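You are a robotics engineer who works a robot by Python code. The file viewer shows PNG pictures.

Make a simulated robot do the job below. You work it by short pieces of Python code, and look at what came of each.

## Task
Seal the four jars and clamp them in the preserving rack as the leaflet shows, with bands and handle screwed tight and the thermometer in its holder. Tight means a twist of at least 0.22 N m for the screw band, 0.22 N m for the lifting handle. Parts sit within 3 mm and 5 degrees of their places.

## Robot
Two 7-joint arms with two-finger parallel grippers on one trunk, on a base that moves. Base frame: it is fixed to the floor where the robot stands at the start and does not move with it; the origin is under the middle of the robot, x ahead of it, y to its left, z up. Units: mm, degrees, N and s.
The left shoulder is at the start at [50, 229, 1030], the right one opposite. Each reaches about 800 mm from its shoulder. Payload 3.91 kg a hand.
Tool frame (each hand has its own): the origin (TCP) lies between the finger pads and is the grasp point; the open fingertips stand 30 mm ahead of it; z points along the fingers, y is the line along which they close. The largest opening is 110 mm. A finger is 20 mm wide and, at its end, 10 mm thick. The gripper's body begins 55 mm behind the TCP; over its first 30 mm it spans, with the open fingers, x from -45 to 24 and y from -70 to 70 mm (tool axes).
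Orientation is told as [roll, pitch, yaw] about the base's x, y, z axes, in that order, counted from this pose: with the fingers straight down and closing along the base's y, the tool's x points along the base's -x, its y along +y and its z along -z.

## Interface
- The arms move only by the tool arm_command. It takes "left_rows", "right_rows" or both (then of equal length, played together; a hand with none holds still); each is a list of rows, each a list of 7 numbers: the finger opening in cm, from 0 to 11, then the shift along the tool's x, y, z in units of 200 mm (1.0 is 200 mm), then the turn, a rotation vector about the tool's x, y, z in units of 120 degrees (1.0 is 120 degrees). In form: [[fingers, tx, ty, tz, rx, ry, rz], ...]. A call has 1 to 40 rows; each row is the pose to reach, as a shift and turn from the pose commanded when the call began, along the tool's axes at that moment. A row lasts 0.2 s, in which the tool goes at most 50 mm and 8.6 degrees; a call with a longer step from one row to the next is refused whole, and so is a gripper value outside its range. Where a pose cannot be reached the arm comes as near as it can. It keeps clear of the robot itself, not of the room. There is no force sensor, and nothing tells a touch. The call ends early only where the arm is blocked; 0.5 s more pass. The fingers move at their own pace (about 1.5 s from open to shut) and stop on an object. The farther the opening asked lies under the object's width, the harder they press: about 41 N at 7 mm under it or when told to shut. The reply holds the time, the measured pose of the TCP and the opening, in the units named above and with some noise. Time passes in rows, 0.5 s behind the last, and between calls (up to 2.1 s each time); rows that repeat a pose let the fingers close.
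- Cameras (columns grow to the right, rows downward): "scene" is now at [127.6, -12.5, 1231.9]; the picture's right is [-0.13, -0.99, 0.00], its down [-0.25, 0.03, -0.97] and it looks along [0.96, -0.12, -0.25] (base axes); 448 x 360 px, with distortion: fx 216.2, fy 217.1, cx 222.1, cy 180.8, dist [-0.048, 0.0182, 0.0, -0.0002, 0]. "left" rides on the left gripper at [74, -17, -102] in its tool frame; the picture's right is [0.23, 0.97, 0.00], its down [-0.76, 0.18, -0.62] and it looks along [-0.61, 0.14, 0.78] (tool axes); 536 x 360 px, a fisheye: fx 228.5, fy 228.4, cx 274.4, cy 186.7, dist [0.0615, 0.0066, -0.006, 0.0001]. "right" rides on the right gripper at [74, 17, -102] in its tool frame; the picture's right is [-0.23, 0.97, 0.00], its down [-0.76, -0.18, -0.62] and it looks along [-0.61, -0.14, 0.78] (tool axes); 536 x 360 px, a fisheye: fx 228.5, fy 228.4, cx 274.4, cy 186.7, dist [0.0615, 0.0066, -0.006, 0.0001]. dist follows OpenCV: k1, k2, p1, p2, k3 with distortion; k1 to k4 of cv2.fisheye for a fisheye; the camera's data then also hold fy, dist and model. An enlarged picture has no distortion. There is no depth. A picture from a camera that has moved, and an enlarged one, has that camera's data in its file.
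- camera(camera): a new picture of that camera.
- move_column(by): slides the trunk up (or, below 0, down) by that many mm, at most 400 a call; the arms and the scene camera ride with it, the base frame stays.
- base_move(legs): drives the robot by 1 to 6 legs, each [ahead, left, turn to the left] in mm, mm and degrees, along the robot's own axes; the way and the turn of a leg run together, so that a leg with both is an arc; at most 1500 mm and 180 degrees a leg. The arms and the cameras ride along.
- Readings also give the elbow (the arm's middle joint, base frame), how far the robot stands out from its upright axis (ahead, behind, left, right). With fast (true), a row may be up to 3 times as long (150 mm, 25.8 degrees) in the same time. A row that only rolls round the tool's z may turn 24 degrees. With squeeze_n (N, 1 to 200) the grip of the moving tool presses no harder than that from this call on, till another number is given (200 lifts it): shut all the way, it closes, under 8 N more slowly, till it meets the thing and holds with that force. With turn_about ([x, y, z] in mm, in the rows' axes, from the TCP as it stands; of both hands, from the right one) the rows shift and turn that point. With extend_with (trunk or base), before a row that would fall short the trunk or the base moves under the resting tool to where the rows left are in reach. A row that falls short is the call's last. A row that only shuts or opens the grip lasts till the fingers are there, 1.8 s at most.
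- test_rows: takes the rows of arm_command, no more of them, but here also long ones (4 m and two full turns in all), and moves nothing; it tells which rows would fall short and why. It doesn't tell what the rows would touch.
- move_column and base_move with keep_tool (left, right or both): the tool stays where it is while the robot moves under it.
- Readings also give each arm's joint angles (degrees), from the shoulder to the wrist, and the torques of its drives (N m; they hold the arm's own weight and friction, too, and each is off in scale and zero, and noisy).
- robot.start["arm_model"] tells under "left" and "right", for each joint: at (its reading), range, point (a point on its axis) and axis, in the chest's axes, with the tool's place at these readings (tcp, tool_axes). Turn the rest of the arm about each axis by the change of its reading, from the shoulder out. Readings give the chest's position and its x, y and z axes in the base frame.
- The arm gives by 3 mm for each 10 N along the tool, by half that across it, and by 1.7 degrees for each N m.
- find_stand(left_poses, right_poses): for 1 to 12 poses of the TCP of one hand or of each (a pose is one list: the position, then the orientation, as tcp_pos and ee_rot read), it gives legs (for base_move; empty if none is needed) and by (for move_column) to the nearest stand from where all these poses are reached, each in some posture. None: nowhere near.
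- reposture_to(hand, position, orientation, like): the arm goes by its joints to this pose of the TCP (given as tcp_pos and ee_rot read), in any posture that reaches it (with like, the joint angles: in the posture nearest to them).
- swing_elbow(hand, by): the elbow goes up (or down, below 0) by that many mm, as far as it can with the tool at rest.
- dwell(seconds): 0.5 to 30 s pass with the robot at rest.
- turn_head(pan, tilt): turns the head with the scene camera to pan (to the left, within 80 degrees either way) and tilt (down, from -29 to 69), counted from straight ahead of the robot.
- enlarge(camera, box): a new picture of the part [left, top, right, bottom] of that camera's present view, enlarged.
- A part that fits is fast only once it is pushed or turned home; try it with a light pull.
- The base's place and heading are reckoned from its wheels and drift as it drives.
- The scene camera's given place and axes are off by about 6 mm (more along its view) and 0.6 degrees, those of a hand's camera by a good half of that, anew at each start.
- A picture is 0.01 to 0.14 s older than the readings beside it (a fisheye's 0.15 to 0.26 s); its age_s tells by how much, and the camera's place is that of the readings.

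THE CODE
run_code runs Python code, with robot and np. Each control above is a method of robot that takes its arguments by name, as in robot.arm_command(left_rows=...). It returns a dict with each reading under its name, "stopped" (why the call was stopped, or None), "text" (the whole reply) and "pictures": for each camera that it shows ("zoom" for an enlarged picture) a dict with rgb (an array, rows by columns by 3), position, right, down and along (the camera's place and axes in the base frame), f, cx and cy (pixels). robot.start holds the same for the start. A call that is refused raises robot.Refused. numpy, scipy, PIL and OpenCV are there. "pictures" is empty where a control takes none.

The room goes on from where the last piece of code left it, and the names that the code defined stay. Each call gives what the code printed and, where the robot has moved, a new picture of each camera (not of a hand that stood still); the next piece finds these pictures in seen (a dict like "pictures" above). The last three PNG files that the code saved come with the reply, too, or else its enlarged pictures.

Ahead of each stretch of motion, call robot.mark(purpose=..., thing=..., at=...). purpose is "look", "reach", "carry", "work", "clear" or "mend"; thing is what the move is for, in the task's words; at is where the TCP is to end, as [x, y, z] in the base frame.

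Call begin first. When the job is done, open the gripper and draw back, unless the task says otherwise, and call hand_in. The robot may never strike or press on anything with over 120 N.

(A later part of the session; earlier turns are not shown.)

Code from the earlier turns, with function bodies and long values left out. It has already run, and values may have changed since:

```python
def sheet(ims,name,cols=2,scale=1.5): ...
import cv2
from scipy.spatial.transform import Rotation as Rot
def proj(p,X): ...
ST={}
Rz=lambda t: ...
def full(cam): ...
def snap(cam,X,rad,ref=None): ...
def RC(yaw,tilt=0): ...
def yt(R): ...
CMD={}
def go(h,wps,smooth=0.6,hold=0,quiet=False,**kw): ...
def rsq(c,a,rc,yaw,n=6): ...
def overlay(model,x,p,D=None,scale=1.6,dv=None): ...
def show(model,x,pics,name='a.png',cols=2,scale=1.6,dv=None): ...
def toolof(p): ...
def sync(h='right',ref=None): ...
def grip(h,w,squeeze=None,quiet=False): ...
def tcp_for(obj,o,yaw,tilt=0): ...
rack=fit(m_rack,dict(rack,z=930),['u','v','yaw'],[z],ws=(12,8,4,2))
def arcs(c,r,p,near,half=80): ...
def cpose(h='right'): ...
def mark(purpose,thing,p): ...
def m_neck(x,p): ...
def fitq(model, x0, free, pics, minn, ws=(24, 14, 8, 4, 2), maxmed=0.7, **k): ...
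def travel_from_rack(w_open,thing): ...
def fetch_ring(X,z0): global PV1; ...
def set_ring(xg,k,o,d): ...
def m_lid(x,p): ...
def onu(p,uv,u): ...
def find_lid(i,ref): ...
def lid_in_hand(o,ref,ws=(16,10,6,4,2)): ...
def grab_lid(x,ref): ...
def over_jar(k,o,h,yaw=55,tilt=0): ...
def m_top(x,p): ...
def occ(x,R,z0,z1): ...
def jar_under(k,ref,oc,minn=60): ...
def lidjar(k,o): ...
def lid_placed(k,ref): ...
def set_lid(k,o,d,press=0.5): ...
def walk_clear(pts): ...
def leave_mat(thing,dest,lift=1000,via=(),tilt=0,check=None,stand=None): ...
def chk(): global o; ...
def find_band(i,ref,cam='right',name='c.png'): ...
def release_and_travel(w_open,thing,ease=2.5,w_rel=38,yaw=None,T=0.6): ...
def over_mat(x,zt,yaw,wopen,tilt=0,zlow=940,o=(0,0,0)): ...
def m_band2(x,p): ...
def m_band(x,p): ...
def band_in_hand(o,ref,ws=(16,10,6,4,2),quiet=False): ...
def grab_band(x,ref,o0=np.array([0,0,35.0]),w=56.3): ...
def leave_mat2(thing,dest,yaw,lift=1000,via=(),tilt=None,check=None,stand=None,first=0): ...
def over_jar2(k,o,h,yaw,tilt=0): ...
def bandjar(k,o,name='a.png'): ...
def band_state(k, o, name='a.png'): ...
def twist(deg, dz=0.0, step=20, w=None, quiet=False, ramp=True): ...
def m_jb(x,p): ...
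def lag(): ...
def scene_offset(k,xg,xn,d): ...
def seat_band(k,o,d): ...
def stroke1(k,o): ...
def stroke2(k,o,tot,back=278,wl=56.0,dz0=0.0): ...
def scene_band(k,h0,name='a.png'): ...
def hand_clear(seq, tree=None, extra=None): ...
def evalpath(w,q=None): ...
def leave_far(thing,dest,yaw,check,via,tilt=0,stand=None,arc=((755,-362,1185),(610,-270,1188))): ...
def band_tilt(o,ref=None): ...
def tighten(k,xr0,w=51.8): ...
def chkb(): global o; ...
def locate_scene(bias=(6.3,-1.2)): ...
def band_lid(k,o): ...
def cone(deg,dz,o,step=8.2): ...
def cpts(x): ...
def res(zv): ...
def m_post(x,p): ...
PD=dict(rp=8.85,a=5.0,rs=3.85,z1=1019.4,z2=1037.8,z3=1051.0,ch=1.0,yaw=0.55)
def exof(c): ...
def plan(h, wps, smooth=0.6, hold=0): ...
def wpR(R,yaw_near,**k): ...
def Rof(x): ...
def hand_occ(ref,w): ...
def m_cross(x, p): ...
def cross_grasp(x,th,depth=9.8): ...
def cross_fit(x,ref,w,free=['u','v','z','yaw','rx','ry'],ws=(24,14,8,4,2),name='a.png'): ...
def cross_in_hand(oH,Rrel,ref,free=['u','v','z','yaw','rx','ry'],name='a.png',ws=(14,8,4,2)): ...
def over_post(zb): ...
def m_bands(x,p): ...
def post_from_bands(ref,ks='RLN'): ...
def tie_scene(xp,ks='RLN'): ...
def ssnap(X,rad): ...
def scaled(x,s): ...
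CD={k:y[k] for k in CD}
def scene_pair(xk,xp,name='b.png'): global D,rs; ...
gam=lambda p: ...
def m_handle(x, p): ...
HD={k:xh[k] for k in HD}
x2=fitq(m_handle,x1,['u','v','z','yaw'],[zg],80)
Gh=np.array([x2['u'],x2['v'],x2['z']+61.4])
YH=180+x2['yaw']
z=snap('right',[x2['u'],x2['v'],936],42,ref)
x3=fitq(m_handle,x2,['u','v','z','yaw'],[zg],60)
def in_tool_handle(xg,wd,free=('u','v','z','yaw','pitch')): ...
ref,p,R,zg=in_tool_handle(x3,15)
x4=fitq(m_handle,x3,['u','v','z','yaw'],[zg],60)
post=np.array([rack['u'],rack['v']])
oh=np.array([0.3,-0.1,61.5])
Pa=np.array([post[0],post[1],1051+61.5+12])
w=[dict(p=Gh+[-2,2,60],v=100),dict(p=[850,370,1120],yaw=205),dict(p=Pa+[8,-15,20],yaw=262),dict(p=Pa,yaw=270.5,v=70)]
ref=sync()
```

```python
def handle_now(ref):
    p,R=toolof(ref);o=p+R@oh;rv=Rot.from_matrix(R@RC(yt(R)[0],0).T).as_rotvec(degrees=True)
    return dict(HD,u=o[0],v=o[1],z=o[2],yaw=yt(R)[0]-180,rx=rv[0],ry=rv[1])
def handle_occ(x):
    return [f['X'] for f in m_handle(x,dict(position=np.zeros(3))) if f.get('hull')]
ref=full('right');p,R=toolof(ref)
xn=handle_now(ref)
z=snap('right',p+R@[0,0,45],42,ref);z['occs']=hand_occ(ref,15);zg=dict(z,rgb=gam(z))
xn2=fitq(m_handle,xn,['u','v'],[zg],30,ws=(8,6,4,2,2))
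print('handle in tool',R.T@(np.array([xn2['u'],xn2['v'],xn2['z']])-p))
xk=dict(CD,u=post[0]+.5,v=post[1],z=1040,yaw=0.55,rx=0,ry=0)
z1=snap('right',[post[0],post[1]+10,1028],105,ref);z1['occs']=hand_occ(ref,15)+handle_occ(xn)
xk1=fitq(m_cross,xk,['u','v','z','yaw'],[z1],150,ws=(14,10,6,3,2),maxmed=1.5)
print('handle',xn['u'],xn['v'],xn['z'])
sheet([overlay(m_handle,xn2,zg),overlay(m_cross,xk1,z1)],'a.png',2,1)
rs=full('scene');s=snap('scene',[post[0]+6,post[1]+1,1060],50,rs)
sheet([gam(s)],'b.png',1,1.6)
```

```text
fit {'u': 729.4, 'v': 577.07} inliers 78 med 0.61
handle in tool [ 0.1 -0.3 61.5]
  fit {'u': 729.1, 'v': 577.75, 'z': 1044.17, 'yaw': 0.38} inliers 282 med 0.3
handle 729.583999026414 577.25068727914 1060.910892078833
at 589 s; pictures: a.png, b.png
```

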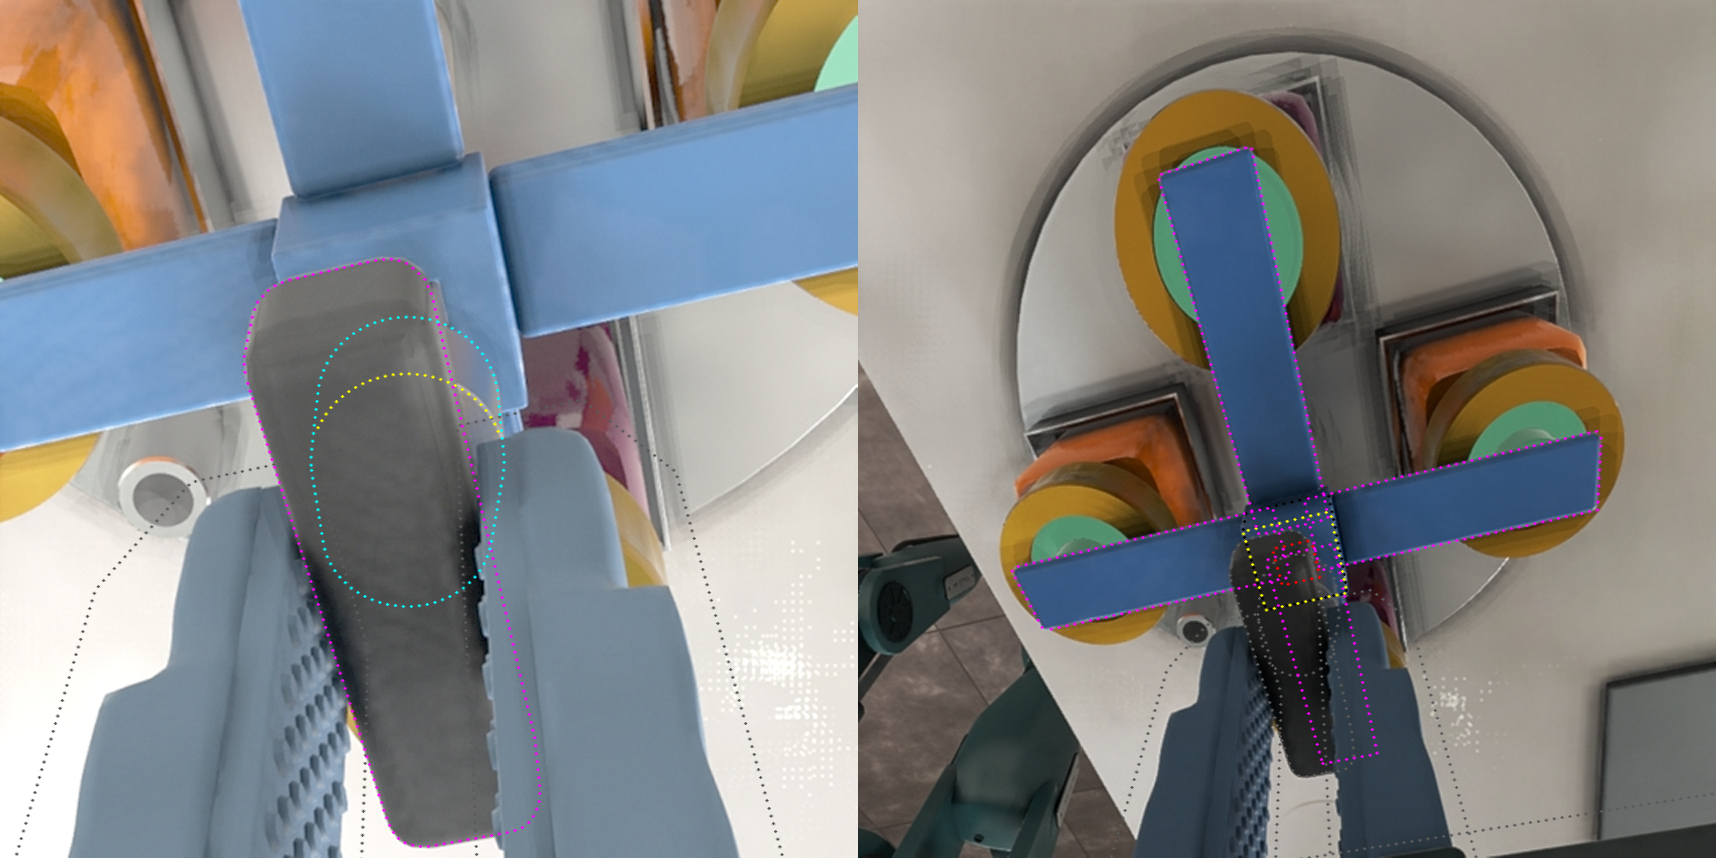

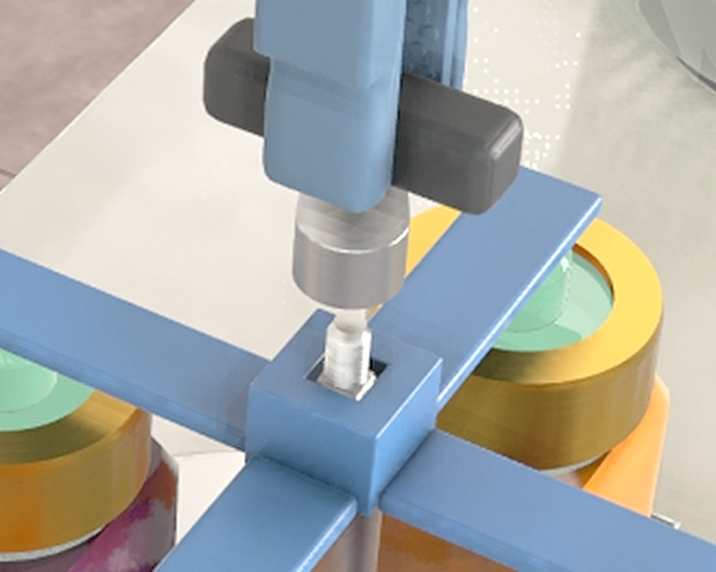

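```python
try:
    xp,zs=post_from_bands(ref,'LNF')
except Exception as e:
    print(e);xp,zs=fitq.bad
D,rs=tie_scene(xp,'RLN')
s=ssnap([xp['u'],xp['v'],1066],42);s['occs']=hand_occ(ref,15);sg=dict(s,rgb=gam(s))
xs=fitq(m_handle,xn,['u','v'],[s],40,ws=(14,10,6,3,2),maxmed=1.5)
s2=ssnap([xp['u'],xp['v'],1030],100);s2['occs']=hand_occ(ref,15)+handle_occ(xs)
s3=ssnap([xp['u'],xp['v'],1045],30);s3['occs']=s2['occs']
xc=fitq(m_cross,dict(xk,u=xp['u'],v=xp['v'],z=1040+xp['z']),['u','v','z'],[s2,s3],100,ws=(10,8,6,3,2),maxmed=1.5)
def m_stud(x,p):
    f=m_post(x,p);return [f[2],f[4]]
xq=fitq(m_stud,dict(PD,u=xp['u'],v=xp['v'],z=xp['z']),['u','v'],[s3],10,ws=(12,10,6,3,2),maxmed=2)
e=np.array([xp['u'],xp['v']])-rs['position'][:2];e/=np.linalg.norm(e);n=np.array([-e[1],e[0]]);print('e',e.tolist(),'n',n.tolist())
uv=lambda x:np.array([x['u'],x['v']])
for nm,d in (('hand: handle-bands',uv(xn)-uv(xp)),('hand: handle-cross',uv(xn)-uv(xk1)),('scene: handle-bands',uv(xs)-uv(xp)),('scene: handle-cross',uv(xs)-uv(xc)),('scene: handle-stud',uv(xs)-uv(xq))):
    print(nm,np.round(d,2).tolist(),'across',round(d@n,2),'along',round(d@e,2))
sheet([overlay(m_handle,xs,sg,scale=2),overlay(m_stud,xq,s3,scale=2),overlay(m_cross,xc,s3,scale=2),overlay(m_bands,xp,zs[0],scale=1.4)],'a.png',2,1)
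```

```text
  fit {'u': 728.43, 'v': 576.13, 'z': 0.35, 'dyaw': 0.05} inliers 1296 med 0.29
  fit {'u': 736.57, 'v': 577.29, 'z': -3.27, 'dyaw': -0.19} inliers 663 med 0.48
scene shift [ 8.1  1.1 -3.6] dyaw -0.24
  fit {'u': 729.93, 'v': 578.35} inliers 123 med 0.3
  fit {'u': 720.16, 'v': 572.5, 'z': 1049.25} inliers 434 med 0.48
  fit {'u': 730.17, 'v': 577.2} inliers 46 med 0.46
e [0.9048604213187347, 0.4257083719295193] n [-0.4257083719295193, 0.9048604213187347]
hand: handle-bands [1.15, 1.12] across 0.52 along 1.52
hand: handle-cross [0.48, -0.5] across -0.66 along 0.23
scene: handle-bands [1.5, 2.22] across 1.37 along 2.3
scene: handle-cross [9.76, 5.85] across 1.14 along 11.33
scene: handle-stud [-0.24, 1.15] across 1.14 along 0.27
at 589 s; pictures: a.png
```

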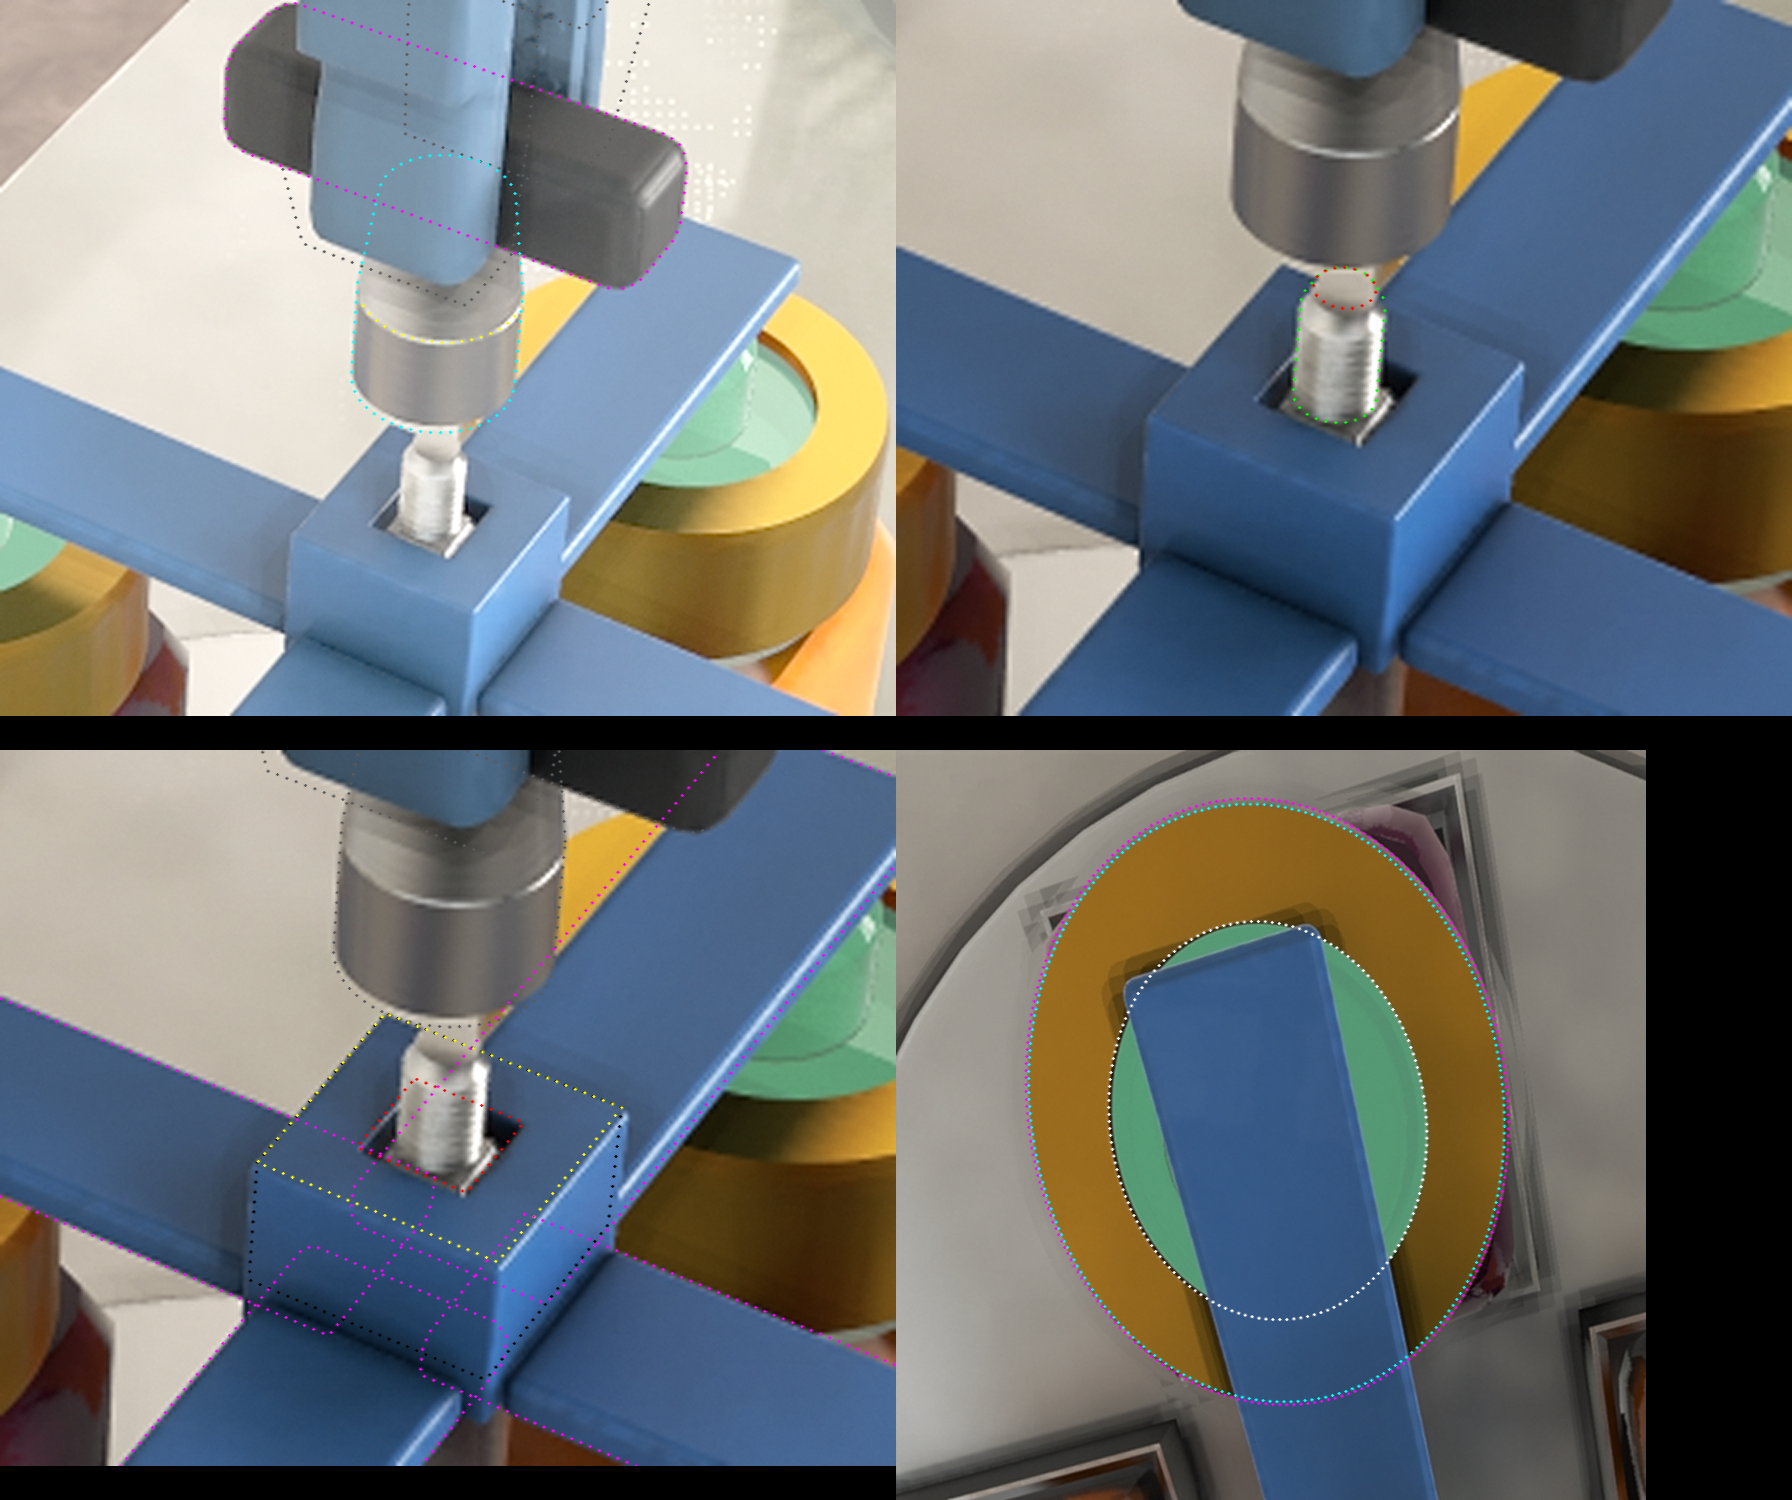

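```python
def handle_check(name='a.png',ks='LNF'):
    global D,rs,xp,xn,xs,xq
    ref=full('right');p,R=toolof(ref);xn=handle_now(ref)
    try: xp,zs=post_from_bands(ref,ks)
    except Exception as e_: print(e_);xp,zs=fitq.bad
    D,rs=tie_scene(xp,'RLN')
    s=ssnap([xp['u'],xp['v'],xn['z']+8],42);s['occs']=[];sg=dict(s,rgb=gam(s))
    xs=fitq(m_handle,xn,['u','v'],[s],40,ws=(14,10,6,3,2),maxmed=1.5)
    s3=ssnap([xp['u'],xp['v'],1048],24);s3['occs']=handle_occ(xs)
    xc=fitq(m_cross,dict(xk,u=xp['u'],v=xp['v'],z=1040+xp['z']),['u','v','z'],[s3],60,ws=(10,8,6,3,2),maxmed=1.5)
    e=np.array([xp['u'],xp['v']])-rs['position'][:2];e/=np.linalg.norm(e);n=np.array([-e[1],e[0]])
    for nm,d in (('hand: handle-bands',uv(xn)-uv(xp)),('scene: handle-bands',uv(xs)-uv(xp)),('scene: handle-cross',uv(xs)-uv(xc))):
        print(nm,np.round(d,2).tolist(),'across',round(d@n,2),'along',round(d@e,2))
    print('handle bottom z (bands frame)',round(xn['z']-xp['z'],2),'tilt',round(xn['rx'],2),round(xn['ry'],2))
    sheet([overlay(m_handle,xs,sg,scale=2),cv2.resize(np.asarray(s3['rgb']).astype(np.uint8),None,fx=2,fy=2,interpolation=cv2.INTER_CUBIC)],name,2,1)
    return ref
c=CMD['right'];o_now=c['p']+c['R']@oh
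tgt=o_now+[-0.8,-1.6,-8.5]
go('right',[dict(p=tcp_for(tgt,oh,270.3),yaw=270.3,tilt=0,ex=np.zeros(3),v=20)],hold=1)
ref=handle_check()
```

```text
t=590.1 right tcp [ 727.   574.8 1113.8] err [-1.9 -0.5 -0.1] rot err [0.2, -0.2, 0.13] w 15.1 elbow [ 781.   278.2 1267.9] chest z 1285.8
  q [  78.8   69.4  -73.   105.6   87.8  -97.  -166.9] tau [8.42, 1.82, 5.83, -0.76, 0.05, 0.15, 0.21] 
  fit {'u': 727.63, 'v': 575.77, 'z': 1.13, 'dyaw': -0.04} inliers 1283 med 0.3
  fit {'u': 736.51, 'v': 577.25, 'z': -3.24, 'dyaw': -0.19} inliers 672 med 0.49
scene shift [ 8.9  1.5 -4.4] dyaw -0.15
  fit {'u': 728.41, 'v': 577.04} inliers 146 med 0.35
  fit {'u': 719.25, 'v': 571.52, 'z': 1050.14} inliers 209 med 0.49
hand: handle-bands [0.11, 0.4] across 0.31 along 0.27
scene: handle-bands [0.78, 1.27] across 0.81 along 1.24
scene: handle-cross [9.16, 5.52] across 1.09 along 10.64
handle bottom z (bands frame) 1051.97 tilt 0.17 0.01
at 590 s; pictures: scene, right, a.png
```

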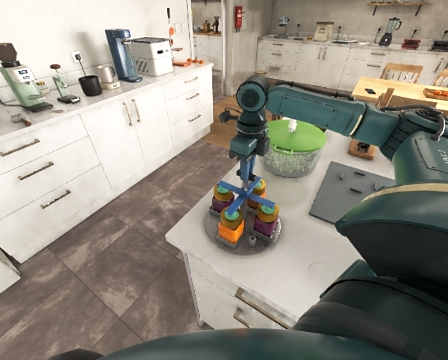

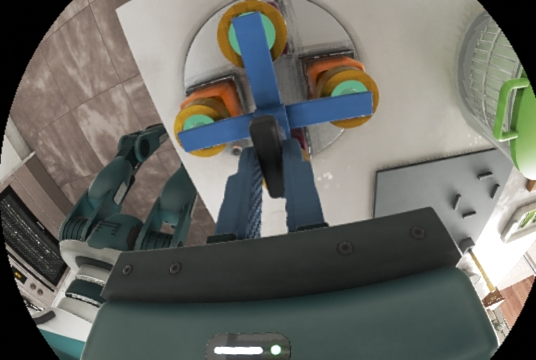

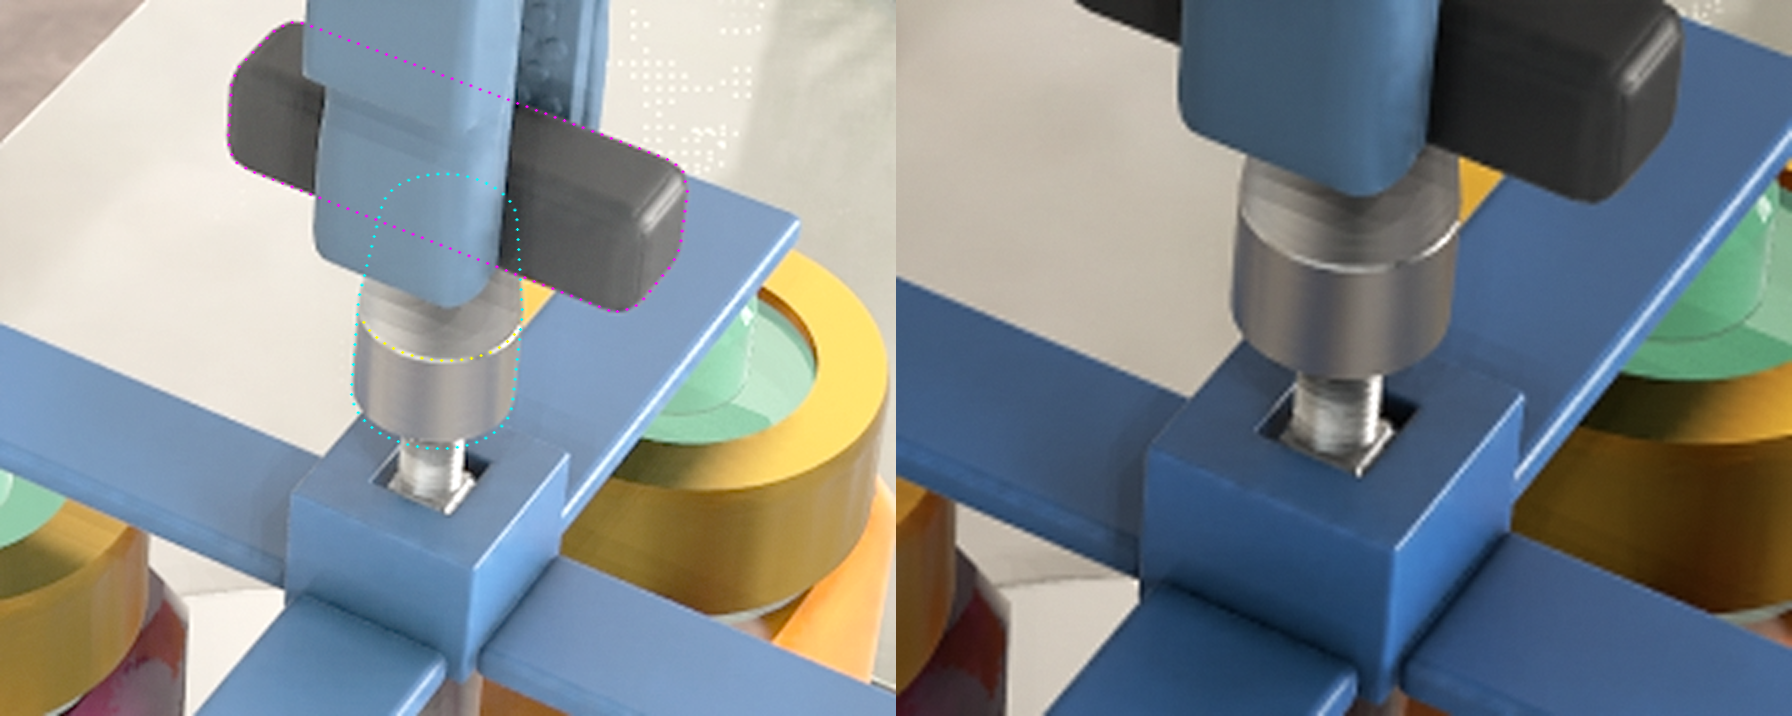

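```python
c=CMD['right']
go('right',[dict(p=c['p']+[0,-0.3,-7],v=12,keep=True)],hold=1)
ref=handle_check()
```

```text
t=591.6 right tcp [ 728.   574.9 1105.4] err [-0.8 -0.1 -1.5] rot err [0.0, -0.1, 0.13] w 15.1 elbow [ 774.3  278.7 1264.8] chest z 1285.8
  q [  77.9   69.5  -73.4  105.7   87.2  -96.1 -167. ] tau [9.47, 1.76, 6.42, -0.85, -0.03, 0.31, 0.13] 
  fit {'u': 728.47, 'v': 575.51, 'z': 1.1, 'dyaw': -0.04} inliers 1334 med 0.31
  fit {'u': 736.51, 'v': 577.13, 'z': -3.25, 'dyaw': -0.2} inliers 679 med 0.5
scene shift [ 8.   1.6 -4.3] dyaw -0.16
  fit {'u': 729.12, 'v': 576.17} inliers 141 med 0.32
  fit {'u': 719.89, 'v': 571.19, 'z': 1050.32} inliers 186 med 0.4
hand: handle-bands [-0.3, -0.11] across 0.02 along -0.32
scene: handle-bands [0.64, 0.66] across 0.32 along 0.86
scene: handle-cross [9.23, 4.98] across 0.58 along 10.47
handle bottom z (bands frame) 1043.75 tilt 0.1 -0.05
at 592 s; pictures: scene, right, a.png
```

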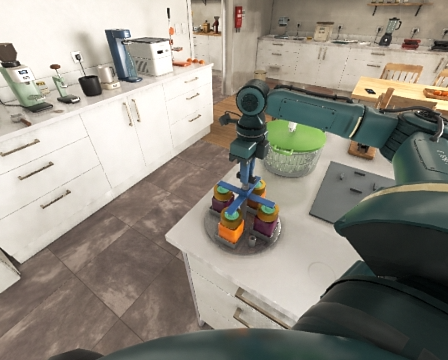

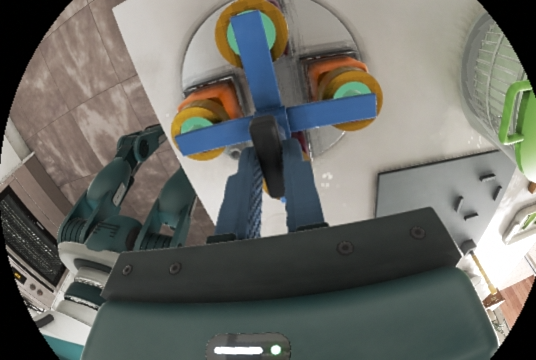

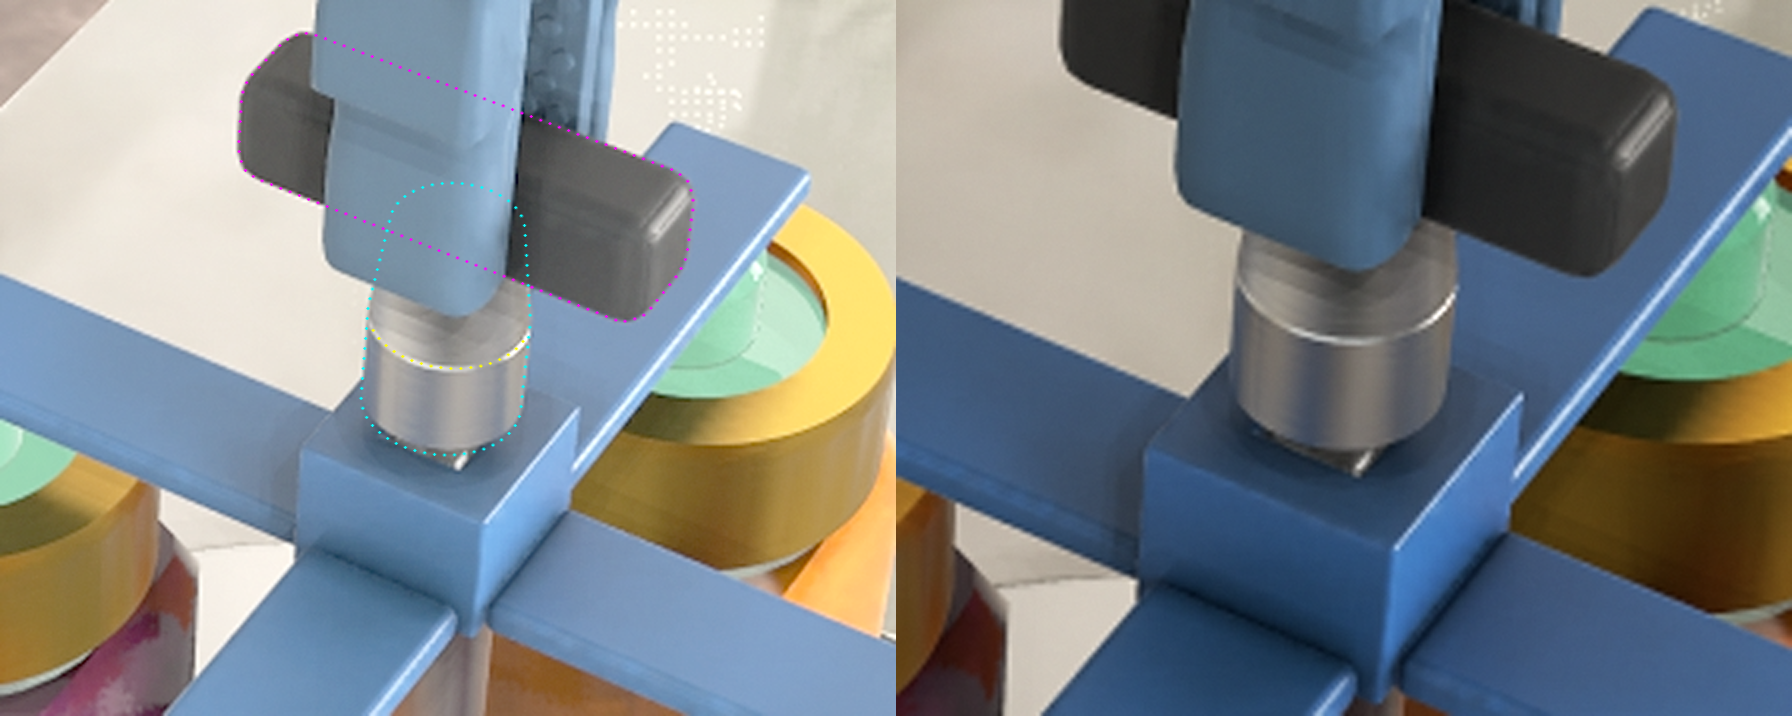

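```python
z_before=xn['z']-xp['z']
c=CMD['right']
go('right',[dict(p=c['p']+[0,0,-4],v=10,keep=True)],hold=1)
ref=handle_check()
p,R=toolof(ref);z=snap('right',p+R@[0,0,40],42,ref);z['occs']=hand_occ(ref,15);zg=dict(z,rgb=gam(z))
xn2=fitq(m_handle,xn,['u','v'],[zg],30,ws=(8,6,4,2,2))
print('handle in tool',R.T@(np.array([xn2['u'],xn2['v'],xn2['z']])-p), 'moved',xn['z']-xp['z']-z_before)
```

```text
t=592.9 right tcp [ 728.   574.9 1105.4] err [-0.8 -0.1  2.5] rot err [0.1, -0.1, 0.13] w 15.1 elbow [ 774.3  278.7 1264.8] chest z 1285.8
  q [  77.8   69.5  -73.3  105.7   87.2  -96.  -167. ] tau [6.92, 1.61, 4.21, -0.54, 0.0, 0.41, 0.15] 
  fit {'u': 728.42, 'v': 575.58, 'z': 1.11, 'dyaw': -0.03} inliers 1321 med 0.27
  fit {'u': 736.42, 'v': 577.2, 'z': -3.07, 'dyaw': -0.2} inliers 674 med 0.52
scene shift [ 8.   1.6 -4.2] dyaw -0.17
  fit {'u': 729.03, 'v': 576.23} inliers 144 med 0.33
  fit {'u': 719.97, 'v': 571.32, 'z': 1050.17} inliers 190 med 0.41
hand: handle-bands [-0.26, -0.15] across -0.02 along -0.3
scene: handle-bands [0.61, 0.65] across 0.33 along 0.83
scene: handle-cross [9.06, 4.91] across 0.6 along 10.28
handle bottom z (bands frame) 1043.77 tilt 0.16 -0.07
  fit {'u': 728.03, 'v': 575.25} inliers 83 med 0.39
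handle in tool [ 0.1 -0.2 61.5] moved 0.017265692526962084
at 593 s; pictures: scene, a.png
```

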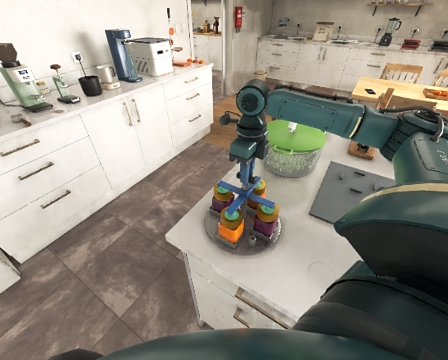

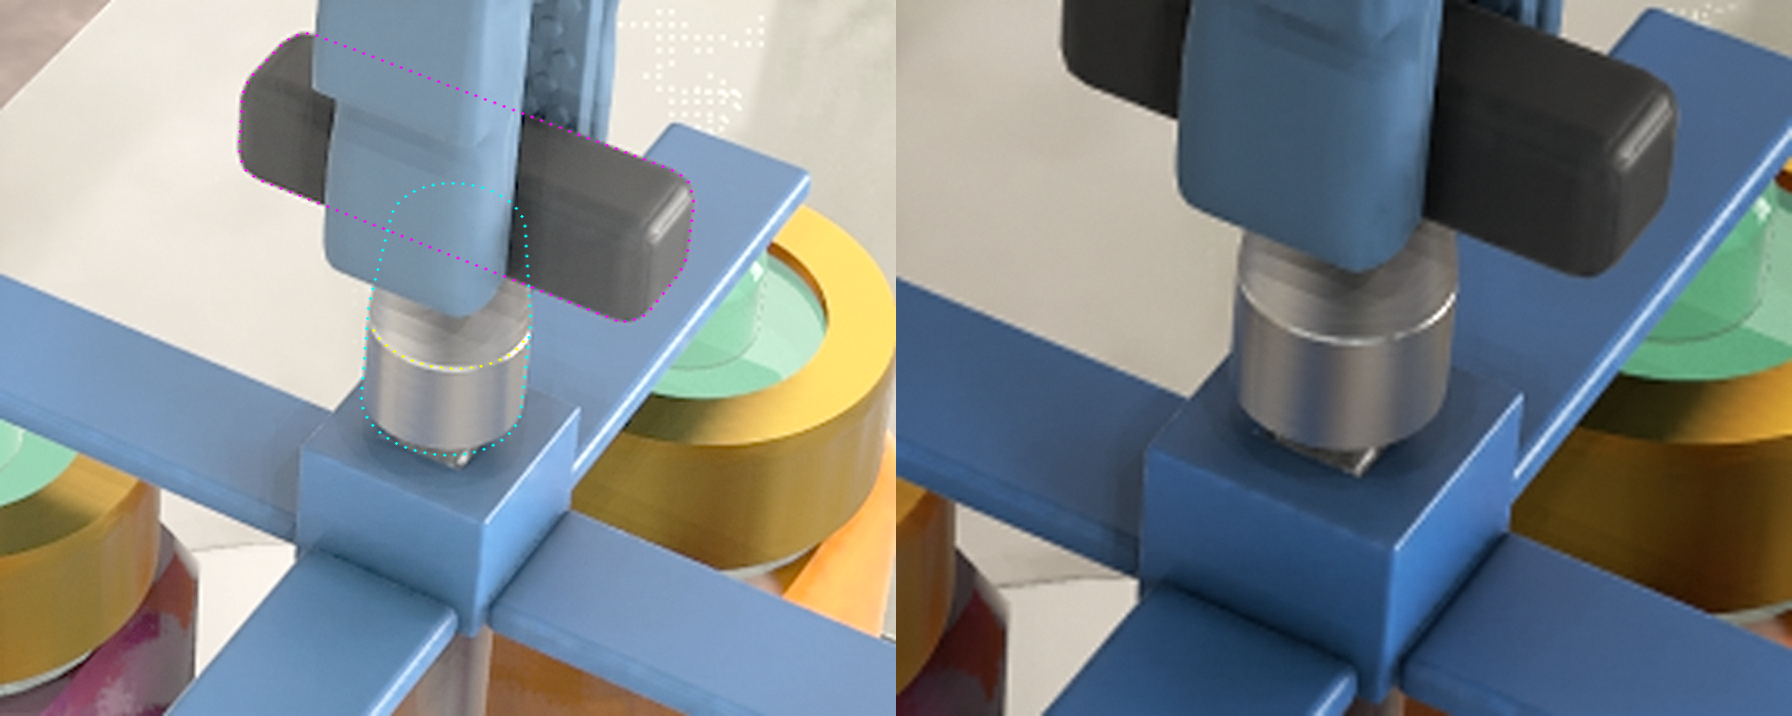

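```python
mark('work','lifting handle',CMD['right']['p'])
HY0=yt(cpose('right')[1])[0];print('start yaw',HY0)
def hub_gap(name='b.png'):
    # height of the socket's ridge over the hub, seen by the scene camera
    r_=full('scene');s_=snap('scene',np.array([xp['u'],xp['v'],1048])+D,24,r_);s_['position']=s_['position']-D
    return s_
g0=hub_gap();zs0=toolof(full('right'))[0][2]
twist(180,1.2);print('lag',lag())
g1=hub_gap();print('sank',zs0-toolof(full('right'))[0][2])
sheet([np.asarray(g['rgb']).astype(np.uint8) for g in(g0,g1)],'a.png',2,2)
```

```text
start yaw -89.57024588470324
t=595.3 right tcp [ 727.5  575.1 1105.1] err [-1.3  0.   3.4] rot err [0.4, -0.4, 0.43] w 15.1 elbow [ 776.7  278.7 1258.5] chest z 1285.1
  q [ 75.5  69.  -70.7 105.6  86.2 -96.7  12.8] tau [5.54, 2.98, 3.87, -1.06, 0.0, 0.26, 0.17] 
lag 0.4271360988249455
sank 1.508177832342426
at 595 s; pictures: scene, right, a.png
```

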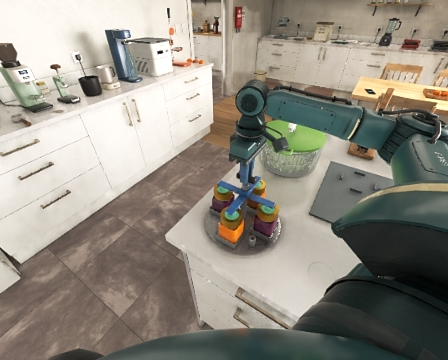

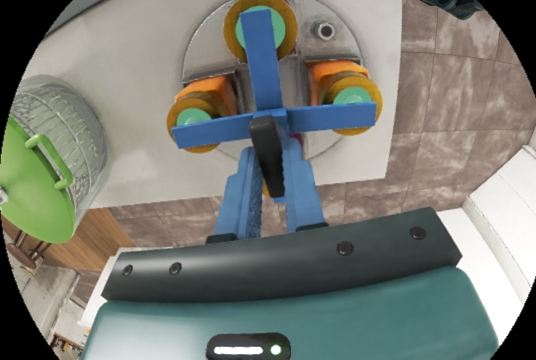

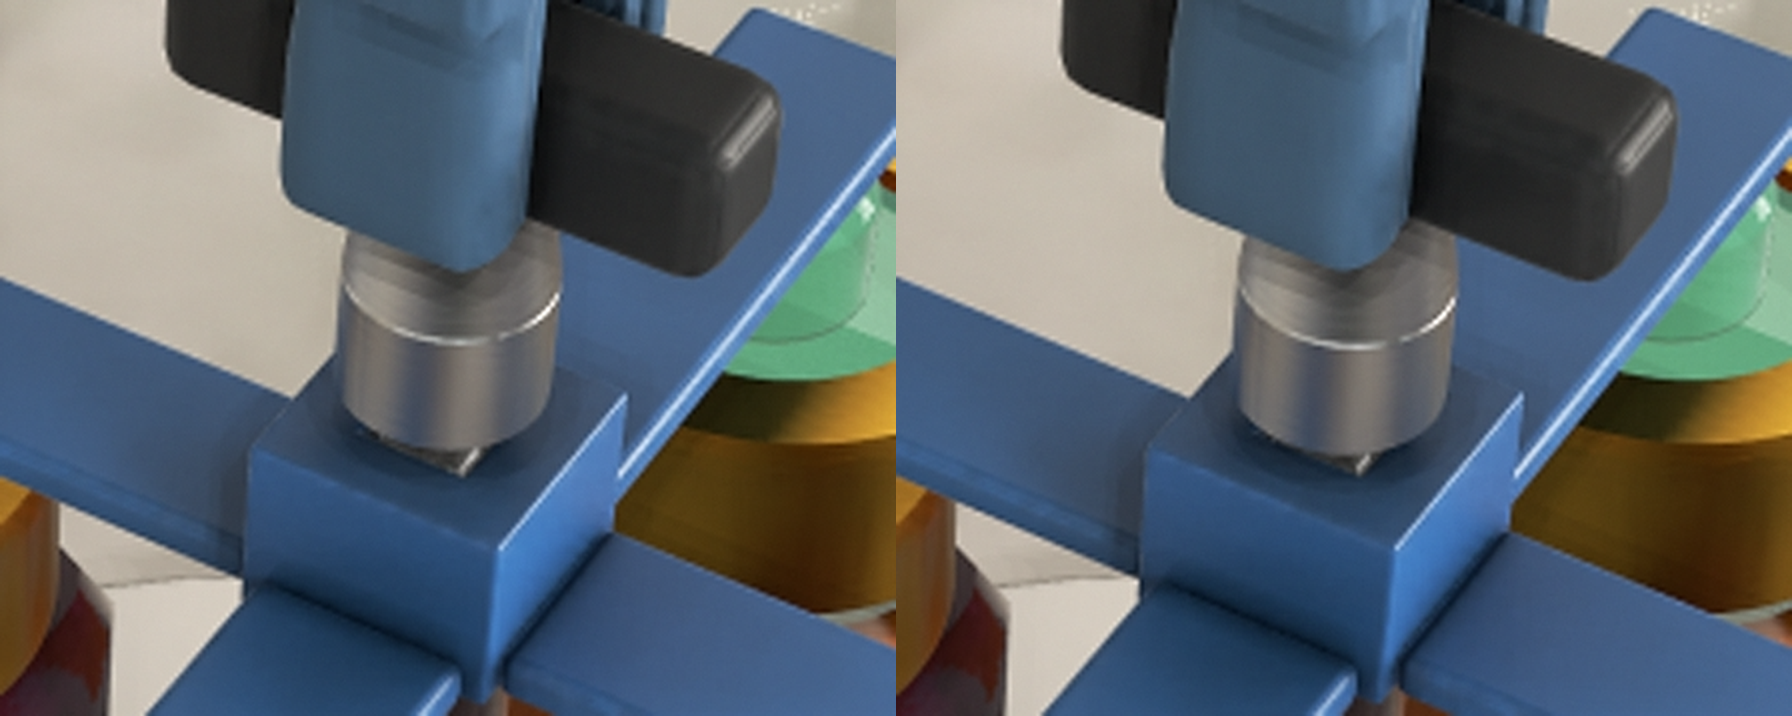

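```python
def m_sock(x,p):
    cam=dict(position=np.asarray(p['position']));c=lambda z:[x['u'],x['v'],x['z']+z]
    return [dict(X=arcs(c(0),x['rb'],cam,True,62),thr=3,col=(0,255,255)),dict(X=arcs(c(x['h1']),x['rb'],cam,True,62),thr=3,kind='ridge',col=(255,255,0))]
def m_hubtop(x,p):
    a=x['a'];W=lambda P_:np.asarray(P_,float)@Rz(0.55).T+[x['u'],x['v'],x['z']]
    return [dict(X=W(rsq([0,0,0],a,0,0)),thr=3,col=(255,255,0))]
from scipy.ndimage import shift as ndshift
def vshift(a,b,box,rng=30):
    # shift (dx,dy) of the patch box of picture a as found in b
    A=cv2.cvtColor(np.asarray(a['rgb']).astype(np.uint8),cv2.COLOR_RGB2GRAY).astype(np.float32);B=cv2.cvtColor(np.asarray(b['rgb']).astype(np.uint8),cv2.COLOR_RGB2GRAY).astype(np.float32)
    l,t,r,bt=box;T=A[t:bt,l:r];l2,t2=max(0,l-8),max(0,t-8);S=B[t2:bt+rng,l2:r+8]
    m=cv2.matchTemplate(S,T,cv2.TM_CCOEFF_NORMED);iy,ix=np.unravel_index(m.argmax(),m.shape)
    sub=lambda v,i:i+(0.5*(v[i-1]-v[i+1])/(v[i-1]-2*v[i]+v[i+1]) if 0<i<len(v)-1 else 0)
    return sub(m[iy],ix)+l2-l,sub(m[:,ix],iy)+t2-t,float(m.max())
print(g0['rgb'].shape,g0['box'],g1['box'])
print('socket',vshift(g0,g1,(175,150,278,205)),'hub',vshift(g0,g1,(225,255,290,320)))
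P0=np.array([xp['u'],xp['v'],1045.]);print('px/mm z',proj(g0,np.array([P0,P0-[0,0,1]])))
# hub top centre from its corners, socket bottom from its front edge
im=cv2.resize(gam(g1),None,fx=4,fy=4,interpolation=cv2.INTER_CUBIC)[400:1300,400:1400]
sheet([im],'a.png',1,1)
```

```text
(358, 448, 3) [236, 178, 255, 196] [236, 178, 255, 196]
socket (np.float64(0.21192015707492828), np.float64(2.303066462278366), 0.9797278642654419) hub (np.float64(0.08486782014369965), np.float64(0.028322843834757805), 0.9973291158676147)
px/mm z [[221.1 194.9]
 [220.8 199. ]]
at 595 s; pictures: a.png
```

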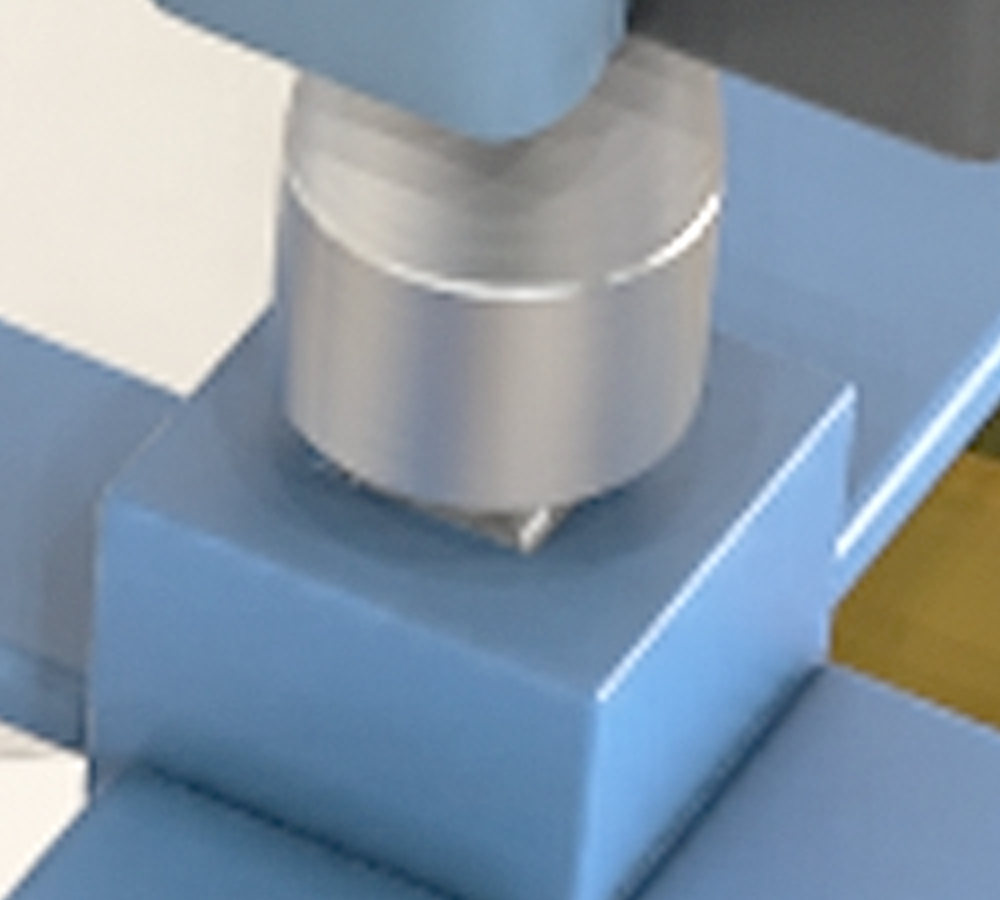

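```python
TOT=180;HL=[(0,0.0),(180,0.56)]
def sink(g):
    a=vshift(g0,g,(175,150,278,205));h=vshift(g0,g,(225,255,290,320));return (a[1]-h[1])/4.1,a,h
twist(90,0.2);TOT+=90;print('lag',lag())
g2=hub_gap();print(g2['box'],sink(g2));HL.append((TOT,sink(g2)[0]))
sheet([np.asarray(g['rgb']).astype(np.uint8) for g in(g1,g2)],'a.png',2,2)
```

```text
t=596.8 right tcp [ 727.3  574.8 1105.6] err [-1.6 -0.3  4.1] rot err [0.2, -0.5, 0.43] w 15.1 elbow [ 775.   281.5 1262.4] chest z 1285.2
  q [ 75.9  69.1 -71.2 105.6  86.2 -96.6 102.6] tau [6.4, 2.1, 3.95, -0.61, -0.07, 0.69, 0.24] 
lag 0.43167396249839385
[236, 178, 254, 196] (np.float64(0.8979763853840712), (np.float64(5.9996742046496365), np.float64(4.266268044710159), 0.5122361779212952), (np.float64(5.871926859021187), np.float64(0.5845648646354675), 0.9941962361335754))
at 597 s; pictures: scene, right, a.png
```

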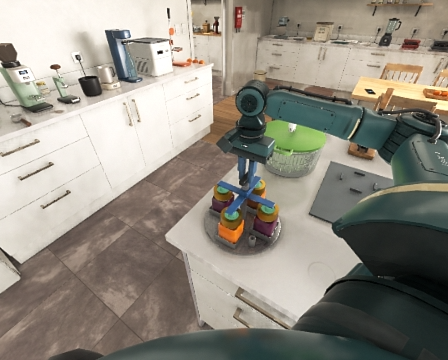

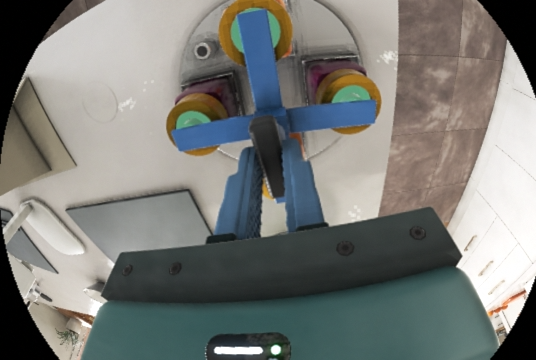

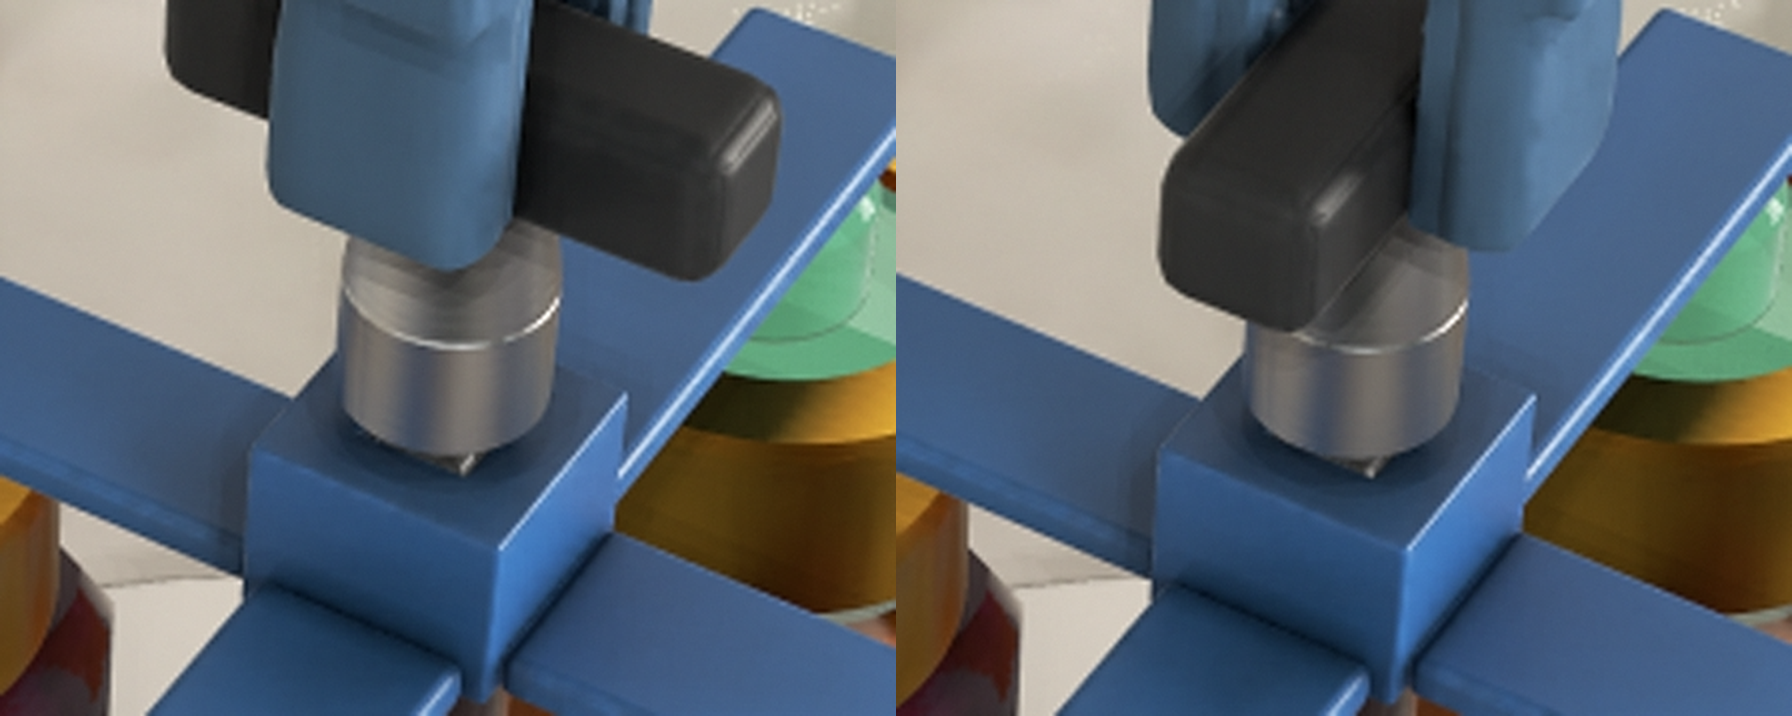

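```python
import linecache
twist(64,-1.0);TOT+=64;print('lag',lag())
assert ST['right_joint torques'][6]<0.35
g3=hub_gap()
byaw=yt(cpose('right')[1])[0]
# open, easing the press off, and wind back three quarters of a turn
c=CMD['right'];pa=toolof(full('right'))[0];print('cmd-actual z',c['p'][2]-pa[2])
go('right',[dict(p=c['p']+[0,0,1.5],w=68,T=0.8,keep=True)],smooth=0.1)
print(ST['right_width'])
```

```text
t=598.2 right tcp [ 726.7  574.6 1104.7] err [-2.2 -0.4  2.2] rot err [-0.04, -0.36, 0.53] w 15.1 elbow [ 774.7  280.9 1259.4] chest z 1285.1
  q [ 75.8  69.1 -71.1 105.7  86.2 -96.9 166.7] tau [6.35, 2.02, 4.72, -1.22, 0.0, 0.54, 0.27] 
lag 0.5309758533049376
cmd-actual z -2.735230409681435
t=599.9 right tcp [ 728.4  575.2 1103.1] err [-0.5  0.2 -0.9] rot err [0.27, -0.31, 0.43] w 68.4 elbow [ 775.6  281.  1260.1] chest z 1284.5
  q [ 75.5  69.2 -71.  105.7  86.3 -96.5 166.7] tau [8.45, 1.73, 5.68, -0.81, 0.04, 0.03, 0.2] 
68.4
at 600 s; pictures: scene, right, 1364_zoom.png
```

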